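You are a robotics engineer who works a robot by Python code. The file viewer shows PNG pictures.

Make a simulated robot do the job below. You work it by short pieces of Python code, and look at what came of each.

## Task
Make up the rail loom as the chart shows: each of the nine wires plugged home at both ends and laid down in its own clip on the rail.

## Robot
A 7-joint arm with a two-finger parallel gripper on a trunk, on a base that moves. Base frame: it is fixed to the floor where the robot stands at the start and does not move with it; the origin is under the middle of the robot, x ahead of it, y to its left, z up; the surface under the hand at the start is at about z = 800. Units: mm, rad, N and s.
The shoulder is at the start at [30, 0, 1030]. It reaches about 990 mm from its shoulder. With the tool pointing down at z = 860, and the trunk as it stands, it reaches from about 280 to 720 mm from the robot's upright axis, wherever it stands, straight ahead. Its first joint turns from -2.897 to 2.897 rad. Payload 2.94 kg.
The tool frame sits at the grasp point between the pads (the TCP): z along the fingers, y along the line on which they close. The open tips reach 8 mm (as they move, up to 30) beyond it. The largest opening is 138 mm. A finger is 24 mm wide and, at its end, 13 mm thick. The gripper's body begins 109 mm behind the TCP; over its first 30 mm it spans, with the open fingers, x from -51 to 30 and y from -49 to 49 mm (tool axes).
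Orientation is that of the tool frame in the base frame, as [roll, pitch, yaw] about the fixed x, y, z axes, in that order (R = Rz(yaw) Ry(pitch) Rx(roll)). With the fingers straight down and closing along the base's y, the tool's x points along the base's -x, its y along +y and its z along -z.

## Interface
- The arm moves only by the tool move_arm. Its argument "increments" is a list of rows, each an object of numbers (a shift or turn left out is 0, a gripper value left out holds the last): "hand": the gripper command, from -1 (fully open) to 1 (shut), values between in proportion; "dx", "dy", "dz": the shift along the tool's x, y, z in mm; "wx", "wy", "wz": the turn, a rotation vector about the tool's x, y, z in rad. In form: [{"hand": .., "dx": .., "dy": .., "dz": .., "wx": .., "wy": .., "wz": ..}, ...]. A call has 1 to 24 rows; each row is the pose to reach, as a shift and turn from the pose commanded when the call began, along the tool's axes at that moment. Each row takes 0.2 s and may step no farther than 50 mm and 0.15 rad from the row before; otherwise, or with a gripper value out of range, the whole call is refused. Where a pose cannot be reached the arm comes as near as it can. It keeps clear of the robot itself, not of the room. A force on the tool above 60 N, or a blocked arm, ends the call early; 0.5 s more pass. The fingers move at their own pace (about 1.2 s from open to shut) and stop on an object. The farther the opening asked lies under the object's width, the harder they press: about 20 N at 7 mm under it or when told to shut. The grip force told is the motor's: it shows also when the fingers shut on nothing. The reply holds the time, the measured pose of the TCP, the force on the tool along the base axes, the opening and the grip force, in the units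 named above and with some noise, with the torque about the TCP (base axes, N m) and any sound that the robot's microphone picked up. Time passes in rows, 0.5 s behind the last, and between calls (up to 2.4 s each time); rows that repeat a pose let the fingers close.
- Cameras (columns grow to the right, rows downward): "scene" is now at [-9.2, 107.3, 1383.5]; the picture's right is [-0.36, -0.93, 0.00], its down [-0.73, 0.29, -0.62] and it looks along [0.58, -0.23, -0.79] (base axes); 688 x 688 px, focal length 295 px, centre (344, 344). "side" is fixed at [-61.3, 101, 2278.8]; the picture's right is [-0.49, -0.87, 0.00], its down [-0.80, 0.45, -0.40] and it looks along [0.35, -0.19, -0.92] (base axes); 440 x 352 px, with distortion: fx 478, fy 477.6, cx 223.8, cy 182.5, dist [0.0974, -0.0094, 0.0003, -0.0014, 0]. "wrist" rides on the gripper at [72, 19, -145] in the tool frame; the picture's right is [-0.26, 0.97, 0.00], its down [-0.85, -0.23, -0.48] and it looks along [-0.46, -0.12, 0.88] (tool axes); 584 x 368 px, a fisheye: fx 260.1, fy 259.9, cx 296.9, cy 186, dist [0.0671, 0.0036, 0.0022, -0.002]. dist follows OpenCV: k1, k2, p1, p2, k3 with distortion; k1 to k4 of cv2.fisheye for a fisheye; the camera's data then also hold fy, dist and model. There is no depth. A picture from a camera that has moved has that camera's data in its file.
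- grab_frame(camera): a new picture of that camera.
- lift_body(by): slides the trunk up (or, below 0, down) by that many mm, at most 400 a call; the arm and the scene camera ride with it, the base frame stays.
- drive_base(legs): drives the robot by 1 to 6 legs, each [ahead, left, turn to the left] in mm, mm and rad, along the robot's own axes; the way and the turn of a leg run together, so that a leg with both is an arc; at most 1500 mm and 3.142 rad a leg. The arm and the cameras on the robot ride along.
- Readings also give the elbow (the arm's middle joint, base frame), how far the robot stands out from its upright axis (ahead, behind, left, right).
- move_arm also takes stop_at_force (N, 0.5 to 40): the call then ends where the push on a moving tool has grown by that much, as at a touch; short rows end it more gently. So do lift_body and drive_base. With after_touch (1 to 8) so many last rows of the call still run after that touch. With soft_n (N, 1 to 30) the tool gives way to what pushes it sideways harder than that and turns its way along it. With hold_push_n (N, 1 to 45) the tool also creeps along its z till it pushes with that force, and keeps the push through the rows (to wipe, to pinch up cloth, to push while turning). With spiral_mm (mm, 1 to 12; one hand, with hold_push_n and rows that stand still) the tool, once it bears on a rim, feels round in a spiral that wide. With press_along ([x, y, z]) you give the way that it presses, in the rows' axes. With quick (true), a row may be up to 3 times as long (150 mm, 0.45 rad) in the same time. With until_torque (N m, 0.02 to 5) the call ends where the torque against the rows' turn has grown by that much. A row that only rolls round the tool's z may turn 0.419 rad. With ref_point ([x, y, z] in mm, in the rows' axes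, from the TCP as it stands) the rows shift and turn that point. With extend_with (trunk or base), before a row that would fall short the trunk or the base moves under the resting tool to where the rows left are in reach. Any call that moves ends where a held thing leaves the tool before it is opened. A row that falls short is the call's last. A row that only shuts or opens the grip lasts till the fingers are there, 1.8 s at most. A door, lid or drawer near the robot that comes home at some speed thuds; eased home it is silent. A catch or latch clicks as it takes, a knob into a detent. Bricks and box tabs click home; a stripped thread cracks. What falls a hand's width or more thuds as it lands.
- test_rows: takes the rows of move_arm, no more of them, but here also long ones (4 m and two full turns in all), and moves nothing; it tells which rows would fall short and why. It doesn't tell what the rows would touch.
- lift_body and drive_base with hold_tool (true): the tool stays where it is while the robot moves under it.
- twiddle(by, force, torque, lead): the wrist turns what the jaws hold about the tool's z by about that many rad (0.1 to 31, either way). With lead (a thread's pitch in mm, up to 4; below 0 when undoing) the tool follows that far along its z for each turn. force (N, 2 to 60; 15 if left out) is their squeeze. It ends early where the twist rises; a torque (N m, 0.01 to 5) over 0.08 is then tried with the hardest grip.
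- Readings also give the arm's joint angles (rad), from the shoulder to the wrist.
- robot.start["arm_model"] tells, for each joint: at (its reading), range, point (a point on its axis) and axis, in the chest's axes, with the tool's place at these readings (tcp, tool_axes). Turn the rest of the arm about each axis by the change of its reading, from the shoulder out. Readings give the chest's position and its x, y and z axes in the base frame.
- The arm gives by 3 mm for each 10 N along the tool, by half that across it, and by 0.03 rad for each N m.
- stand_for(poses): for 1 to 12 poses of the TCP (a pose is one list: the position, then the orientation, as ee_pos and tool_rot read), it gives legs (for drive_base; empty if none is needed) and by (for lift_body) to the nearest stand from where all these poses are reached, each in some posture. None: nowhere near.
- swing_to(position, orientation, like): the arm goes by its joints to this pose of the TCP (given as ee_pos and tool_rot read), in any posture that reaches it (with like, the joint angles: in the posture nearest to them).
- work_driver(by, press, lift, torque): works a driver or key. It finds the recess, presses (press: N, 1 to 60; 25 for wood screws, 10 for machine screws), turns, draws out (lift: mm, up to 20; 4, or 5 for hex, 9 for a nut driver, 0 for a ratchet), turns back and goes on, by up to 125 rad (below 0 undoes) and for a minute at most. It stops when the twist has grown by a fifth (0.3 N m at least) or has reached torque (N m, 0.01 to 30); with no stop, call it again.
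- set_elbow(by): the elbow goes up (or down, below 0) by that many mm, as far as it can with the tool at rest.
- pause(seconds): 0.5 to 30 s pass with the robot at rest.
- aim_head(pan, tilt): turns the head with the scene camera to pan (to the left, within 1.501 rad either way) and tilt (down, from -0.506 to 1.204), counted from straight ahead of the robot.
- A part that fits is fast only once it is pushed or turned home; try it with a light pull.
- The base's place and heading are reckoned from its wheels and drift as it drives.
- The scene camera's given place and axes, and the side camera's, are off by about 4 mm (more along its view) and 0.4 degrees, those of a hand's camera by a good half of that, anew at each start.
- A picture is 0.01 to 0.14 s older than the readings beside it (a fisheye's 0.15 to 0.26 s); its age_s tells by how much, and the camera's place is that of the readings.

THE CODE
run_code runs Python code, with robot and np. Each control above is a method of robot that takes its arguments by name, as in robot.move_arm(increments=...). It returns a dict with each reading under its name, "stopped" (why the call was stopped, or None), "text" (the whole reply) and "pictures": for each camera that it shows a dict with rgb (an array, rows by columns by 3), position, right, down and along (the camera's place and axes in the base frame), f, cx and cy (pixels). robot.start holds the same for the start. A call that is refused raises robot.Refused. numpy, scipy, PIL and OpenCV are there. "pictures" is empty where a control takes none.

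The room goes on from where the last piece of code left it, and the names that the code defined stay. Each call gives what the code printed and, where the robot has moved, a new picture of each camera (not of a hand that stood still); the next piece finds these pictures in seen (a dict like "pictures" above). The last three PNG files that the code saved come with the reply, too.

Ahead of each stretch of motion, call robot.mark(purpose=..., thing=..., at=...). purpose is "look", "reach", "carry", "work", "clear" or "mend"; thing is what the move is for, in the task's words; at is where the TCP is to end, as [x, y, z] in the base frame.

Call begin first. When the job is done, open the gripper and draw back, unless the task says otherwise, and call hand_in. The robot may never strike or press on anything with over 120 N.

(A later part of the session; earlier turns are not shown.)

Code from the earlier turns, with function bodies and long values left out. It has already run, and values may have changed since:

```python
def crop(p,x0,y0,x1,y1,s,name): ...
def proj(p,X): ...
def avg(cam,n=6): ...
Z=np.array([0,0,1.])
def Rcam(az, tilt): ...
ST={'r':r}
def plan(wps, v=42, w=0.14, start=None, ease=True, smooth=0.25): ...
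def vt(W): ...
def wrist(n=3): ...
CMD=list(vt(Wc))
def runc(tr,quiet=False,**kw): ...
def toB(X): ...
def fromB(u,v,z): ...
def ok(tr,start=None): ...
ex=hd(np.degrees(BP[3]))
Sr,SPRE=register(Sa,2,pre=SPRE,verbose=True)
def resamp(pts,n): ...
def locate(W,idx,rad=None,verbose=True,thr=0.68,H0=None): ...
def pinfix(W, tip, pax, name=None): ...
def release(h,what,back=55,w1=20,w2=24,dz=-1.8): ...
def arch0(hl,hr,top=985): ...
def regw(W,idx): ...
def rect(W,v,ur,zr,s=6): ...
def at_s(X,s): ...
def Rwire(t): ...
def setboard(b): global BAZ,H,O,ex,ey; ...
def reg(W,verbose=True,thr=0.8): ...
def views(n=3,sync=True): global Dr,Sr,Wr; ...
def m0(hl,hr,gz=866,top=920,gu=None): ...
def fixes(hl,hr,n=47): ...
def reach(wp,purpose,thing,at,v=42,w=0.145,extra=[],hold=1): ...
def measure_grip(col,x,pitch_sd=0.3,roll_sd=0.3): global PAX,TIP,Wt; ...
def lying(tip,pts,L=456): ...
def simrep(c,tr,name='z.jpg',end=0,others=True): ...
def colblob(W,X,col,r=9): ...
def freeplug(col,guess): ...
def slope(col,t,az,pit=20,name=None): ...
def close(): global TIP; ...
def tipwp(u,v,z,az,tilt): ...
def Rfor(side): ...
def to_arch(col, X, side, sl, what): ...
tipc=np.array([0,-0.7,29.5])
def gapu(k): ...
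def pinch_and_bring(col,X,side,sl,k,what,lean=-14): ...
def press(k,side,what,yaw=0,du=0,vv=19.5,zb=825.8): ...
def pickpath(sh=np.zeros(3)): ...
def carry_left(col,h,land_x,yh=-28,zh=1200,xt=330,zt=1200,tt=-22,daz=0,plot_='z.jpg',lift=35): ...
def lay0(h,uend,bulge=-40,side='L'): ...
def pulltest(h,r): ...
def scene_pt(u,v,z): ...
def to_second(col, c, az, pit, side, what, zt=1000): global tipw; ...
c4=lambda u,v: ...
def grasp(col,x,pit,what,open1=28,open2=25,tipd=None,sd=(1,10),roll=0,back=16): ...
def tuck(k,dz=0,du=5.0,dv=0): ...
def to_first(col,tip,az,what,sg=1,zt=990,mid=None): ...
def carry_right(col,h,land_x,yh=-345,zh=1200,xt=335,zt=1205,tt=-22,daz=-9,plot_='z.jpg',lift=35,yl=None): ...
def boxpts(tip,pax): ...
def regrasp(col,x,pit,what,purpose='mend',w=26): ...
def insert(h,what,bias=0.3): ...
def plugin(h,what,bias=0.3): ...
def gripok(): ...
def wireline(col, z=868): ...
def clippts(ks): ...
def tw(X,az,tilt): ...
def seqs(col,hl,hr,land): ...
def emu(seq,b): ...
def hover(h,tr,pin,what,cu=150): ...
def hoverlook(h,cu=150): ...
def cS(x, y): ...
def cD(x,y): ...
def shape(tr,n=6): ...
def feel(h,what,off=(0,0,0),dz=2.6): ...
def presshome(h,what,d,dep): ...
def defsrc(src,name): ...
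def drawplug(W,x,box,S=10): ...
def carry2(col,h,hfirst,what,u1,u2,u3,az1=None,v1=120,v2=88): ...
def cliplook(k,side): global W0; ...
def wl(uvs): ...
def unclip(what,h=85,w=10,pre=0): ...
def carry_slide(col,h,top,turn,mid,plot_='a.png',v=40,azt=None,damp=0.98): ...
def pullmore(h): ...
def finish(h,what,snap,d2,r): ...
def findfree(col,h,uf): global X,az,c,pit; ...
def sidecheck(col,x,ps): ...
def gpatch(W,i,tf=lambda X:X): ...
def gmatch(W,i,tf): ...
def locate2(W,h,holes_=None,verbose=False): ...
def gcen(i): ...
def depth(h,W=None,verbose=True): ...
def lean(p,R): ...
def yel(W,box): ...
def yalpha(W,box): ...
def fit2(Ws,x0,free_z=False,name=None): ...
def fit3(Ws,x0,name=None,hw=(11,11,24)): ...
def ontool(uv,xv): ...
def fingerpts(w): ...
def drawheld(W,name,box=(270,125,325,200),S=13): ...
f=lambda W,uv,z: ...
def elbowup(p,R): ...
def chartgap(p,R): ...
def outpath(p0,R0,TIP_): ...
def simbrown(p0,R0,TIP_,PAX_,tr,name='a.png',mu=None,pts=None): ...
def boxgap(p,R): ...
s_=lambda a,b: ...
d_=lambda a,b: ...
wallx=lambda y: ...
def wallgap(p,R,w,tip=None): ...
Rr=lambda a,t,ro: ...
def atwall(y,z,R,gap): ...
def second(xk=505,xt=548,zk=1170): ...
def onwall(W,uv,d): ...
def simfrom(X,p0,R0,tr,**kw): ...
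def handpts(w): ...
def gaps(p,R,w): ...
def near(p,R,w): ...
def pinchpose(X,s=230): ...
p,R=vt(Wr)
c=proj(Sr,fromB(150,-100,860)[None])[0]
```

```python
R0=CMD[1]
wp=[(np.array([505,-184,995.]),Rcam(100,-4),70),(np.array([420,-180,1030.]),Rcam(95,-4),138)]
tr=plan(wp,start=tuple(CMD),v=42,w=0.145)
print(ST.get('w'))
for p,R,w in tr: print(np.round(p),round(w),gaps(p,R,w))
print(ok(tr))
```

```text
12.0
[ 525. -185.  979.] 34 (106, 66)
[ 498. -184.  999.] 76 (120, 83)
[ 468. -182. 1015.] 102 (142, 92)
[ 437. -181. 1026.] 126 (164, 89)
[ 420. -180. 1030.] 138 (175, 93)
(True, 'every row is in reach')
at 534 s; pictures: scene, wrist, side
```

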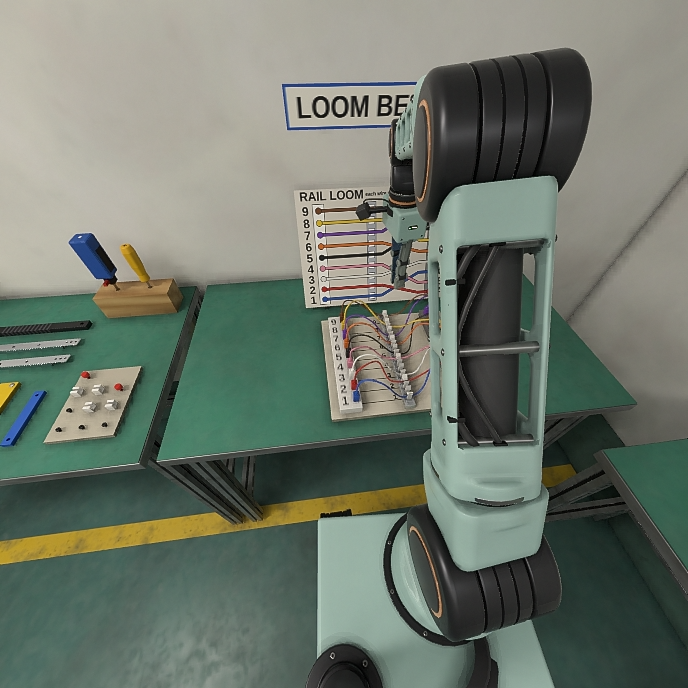

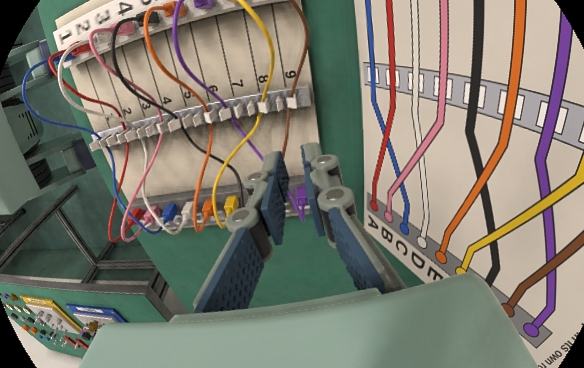

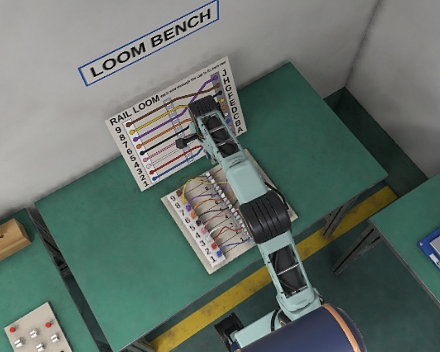

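```python
r=reach(wp,'clear','rail loom',[420,-180,1030],hold=1)
views(4)
print(CMD[0])
from PIL import Image
def arr(x):
    return np.clip(x['rgb'],0,255).astype(np.uint8)
W=wrist(6)
im=Image.fromarray(arr(W)); im.resize((im.width*3,im.height*3),Image.LANCZOS).save('final_wrist.png')
S=avg('scene',6); im=Image.fromarray(arr(S)).crop((280,170,520,440)); im.resize((im.width*5,im.height*5),Image.LANCZOS).save('final_scene.png')
D=avg('side',6); im=Image.fromarray(arr(D)).crop((95,45,320,290)); im.resize((im.width*5,im.height*5),Image.LANCZOS).save('final_side.png')
```

```text
t 535.9 p [ 422.  -182.6 1031.1] z [ 0.   -0.07 -1.  ] x [-0.08  0.99 -0.07] F [0.1, -0.2, 0.0] T [-0.01, 0.0, 0.02] w 137.9 ff 0.0 q [-0.22  0.16 -0.27  1.72 -0.02  1.26  1.45] stop None
   >> joints allow a turn about the tool's z of: [1.571, -4.538]
   vt [ 421.62 -180.81 1032.25] err [ 1.62 -0.81  2.25] rot err mrad [ 3.  3. -5.]
reg: too few holes
[ 423.18 -180.35 1032.13]
at 536 s; pictures: scene, wrist, side, final_wrist.png, final_scene.png, final_side.png
```

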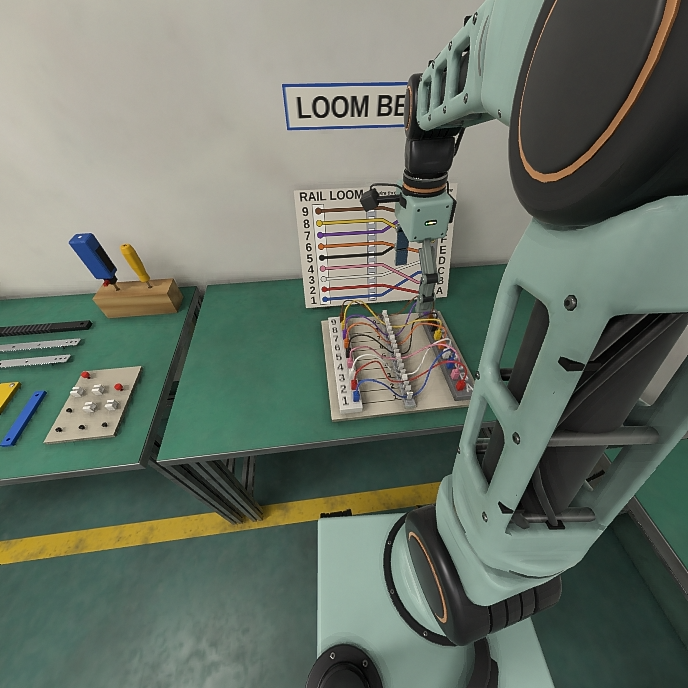

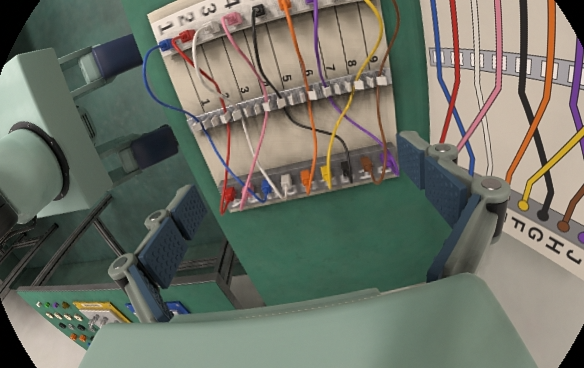

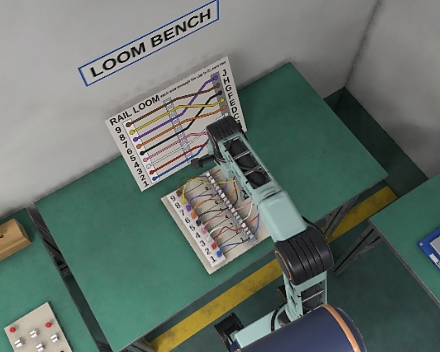

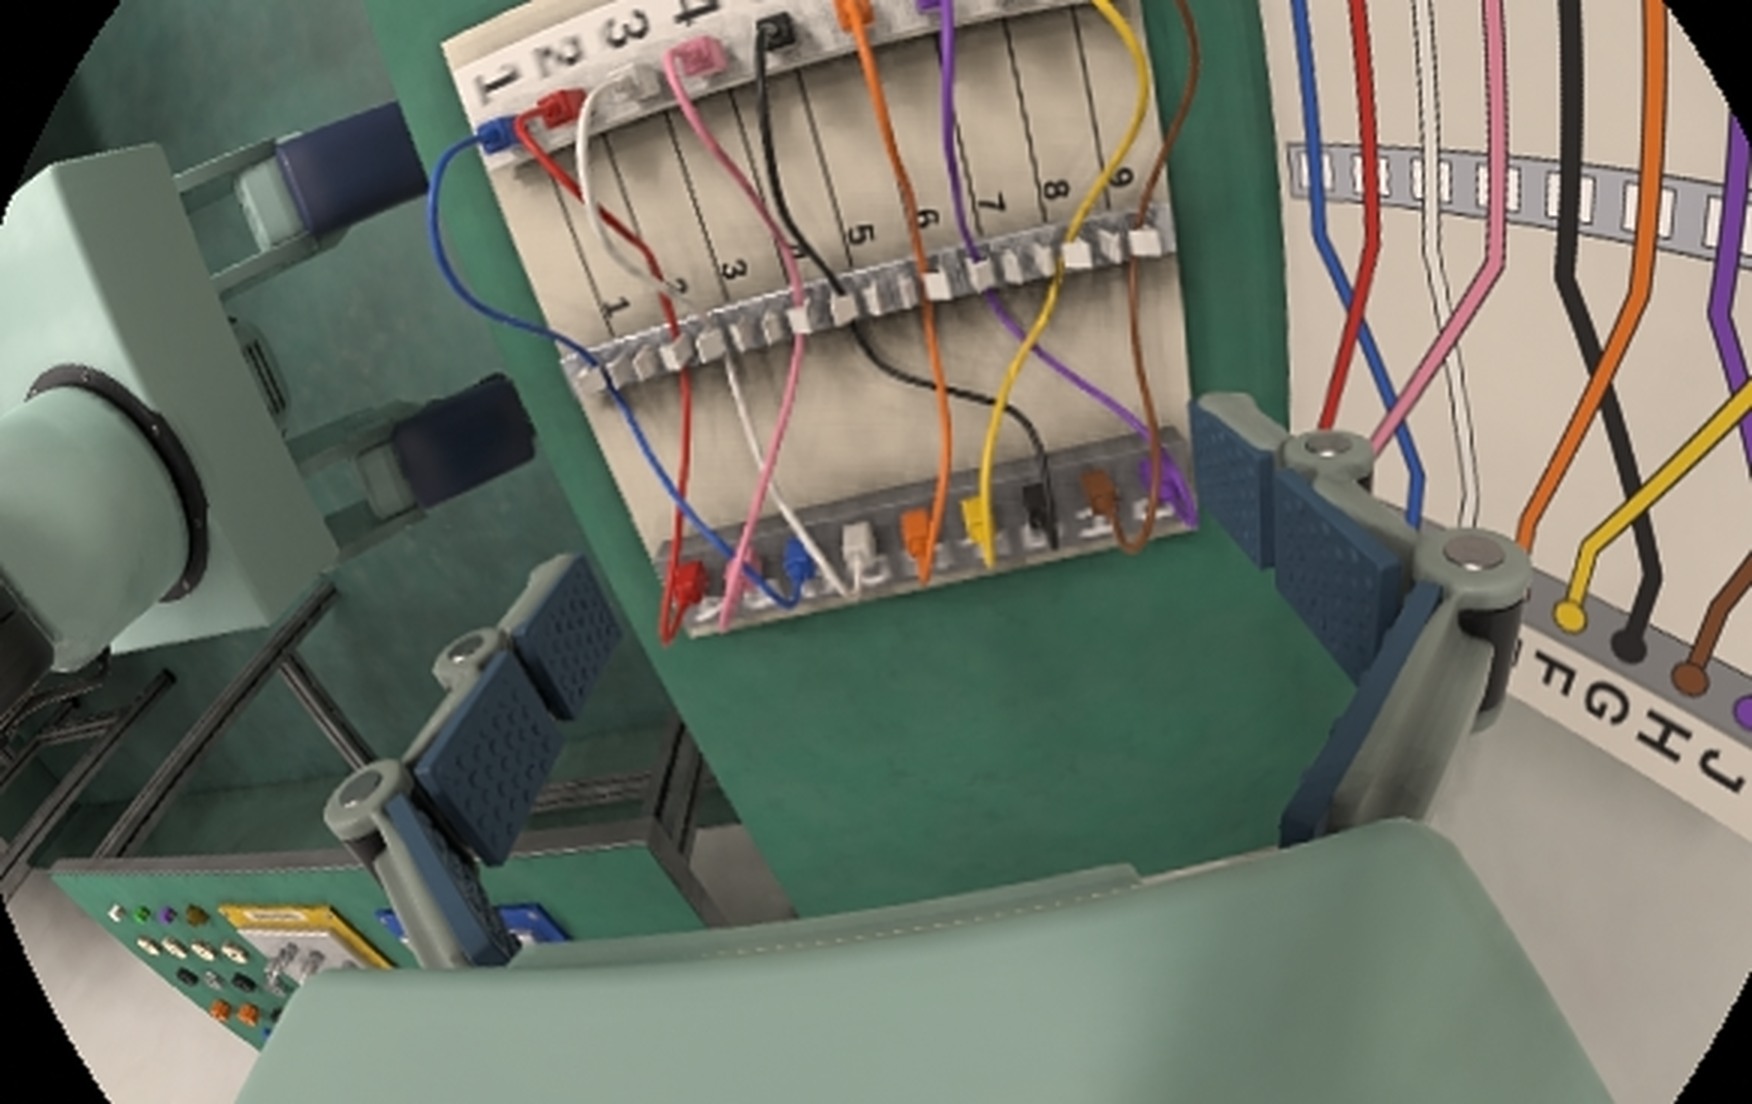

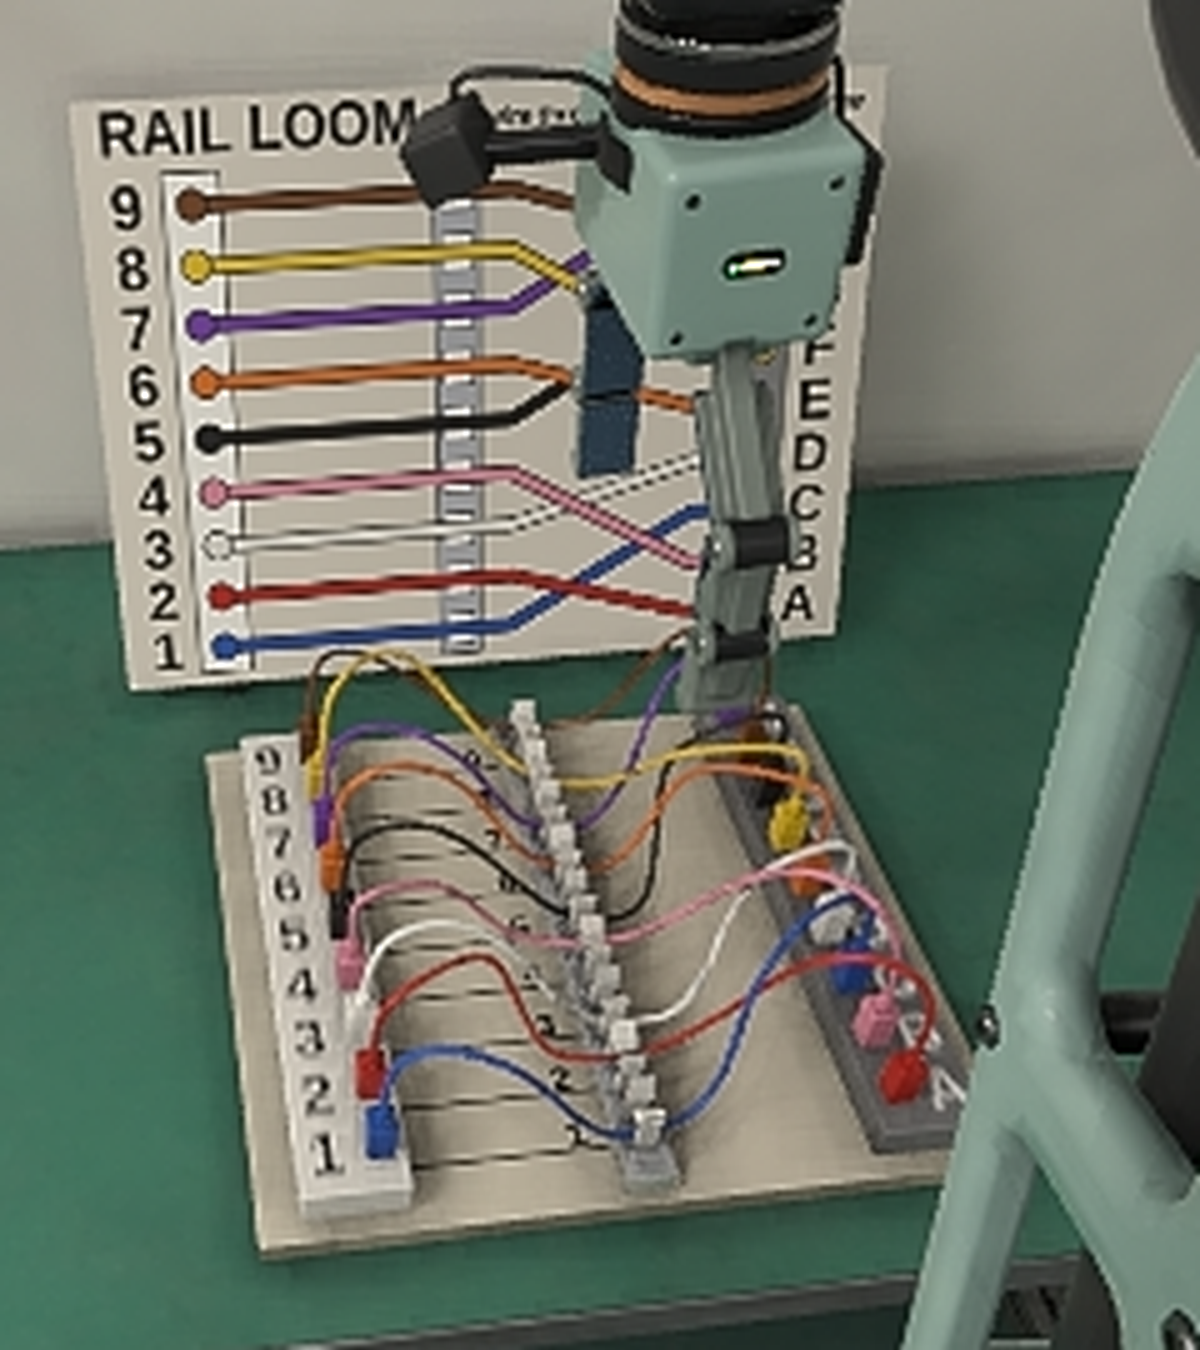

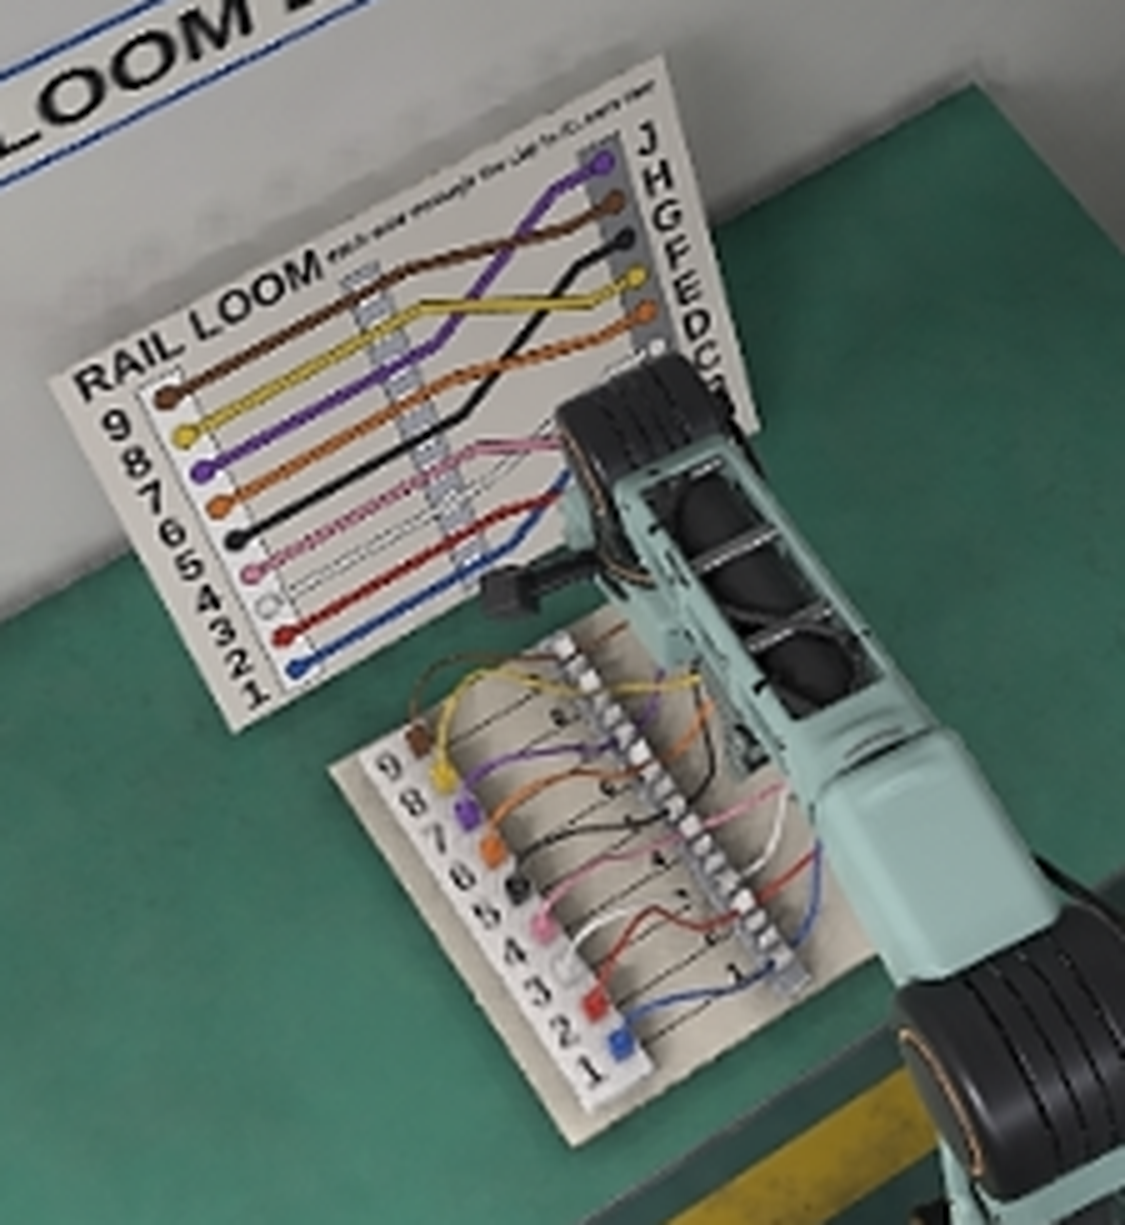

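```python
W=wrist(12)
im=Image.fromarray(arr(W))
im.crop((175,80,295,150)).resize((1560,910),Image.BICUBIC).save('rail_a.png')
im.crop((280,55,400,125)).resize((1560,910),Image.BICUBIC).save('rail_b.png')
S=avg('scene',12); im=Image.fromarray(arr(S)).crop((355,295,445,415)); im.resize((im.width*11,im.height*11),Image.BICUBIC).save('rail_c.png')
```

```text
at 536 s; pictures: rail_a.png, rail_b.png, rail_c.png
```

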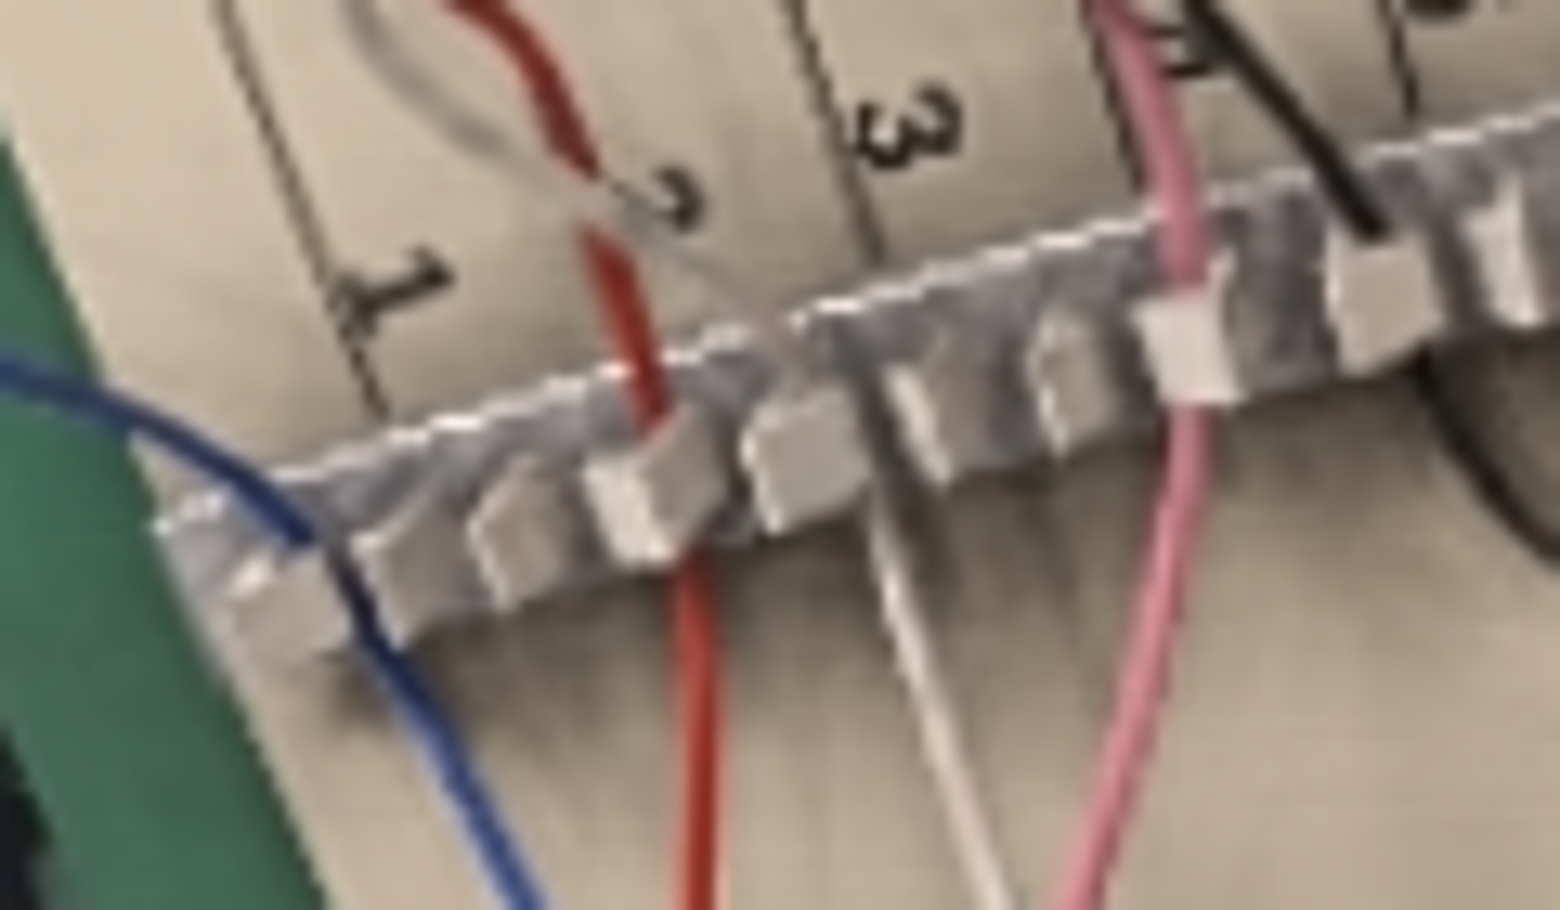

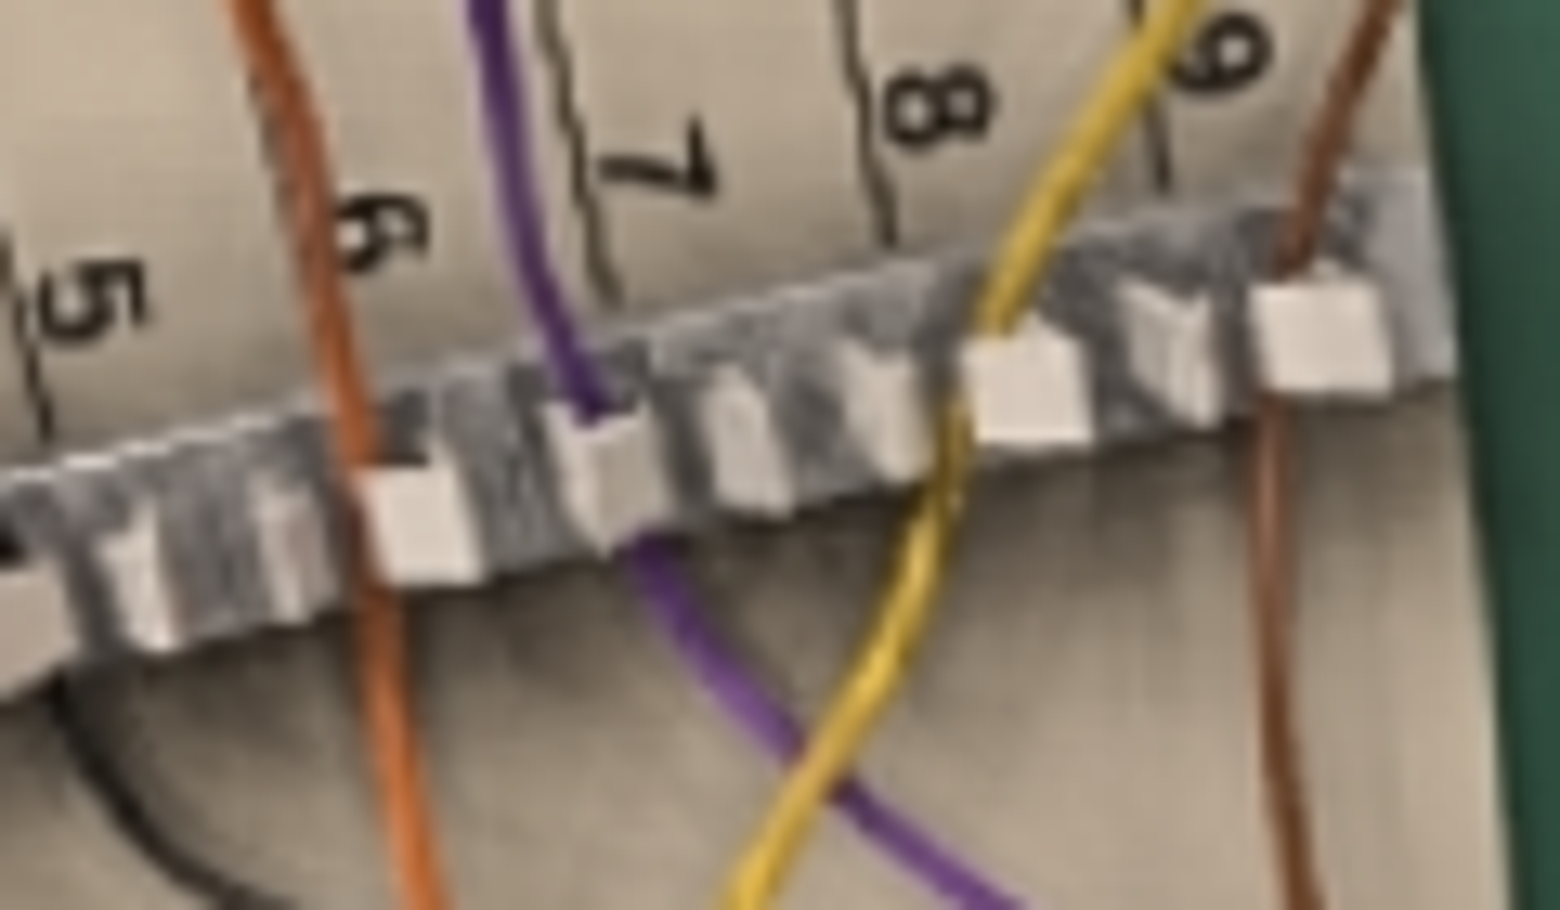

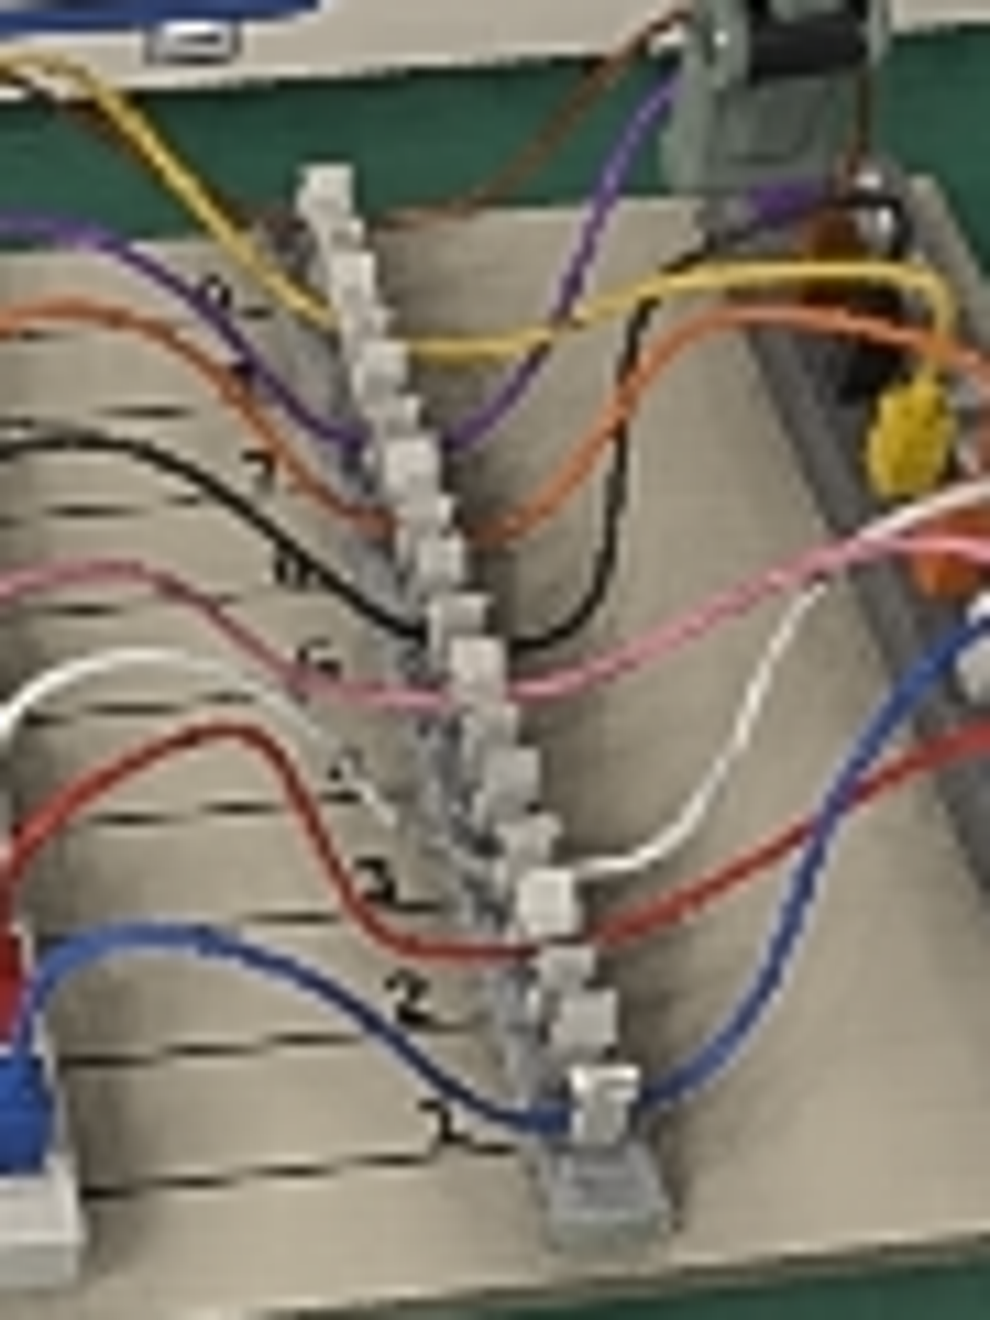

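Request:
hand_in()

```text
Handed in.
```

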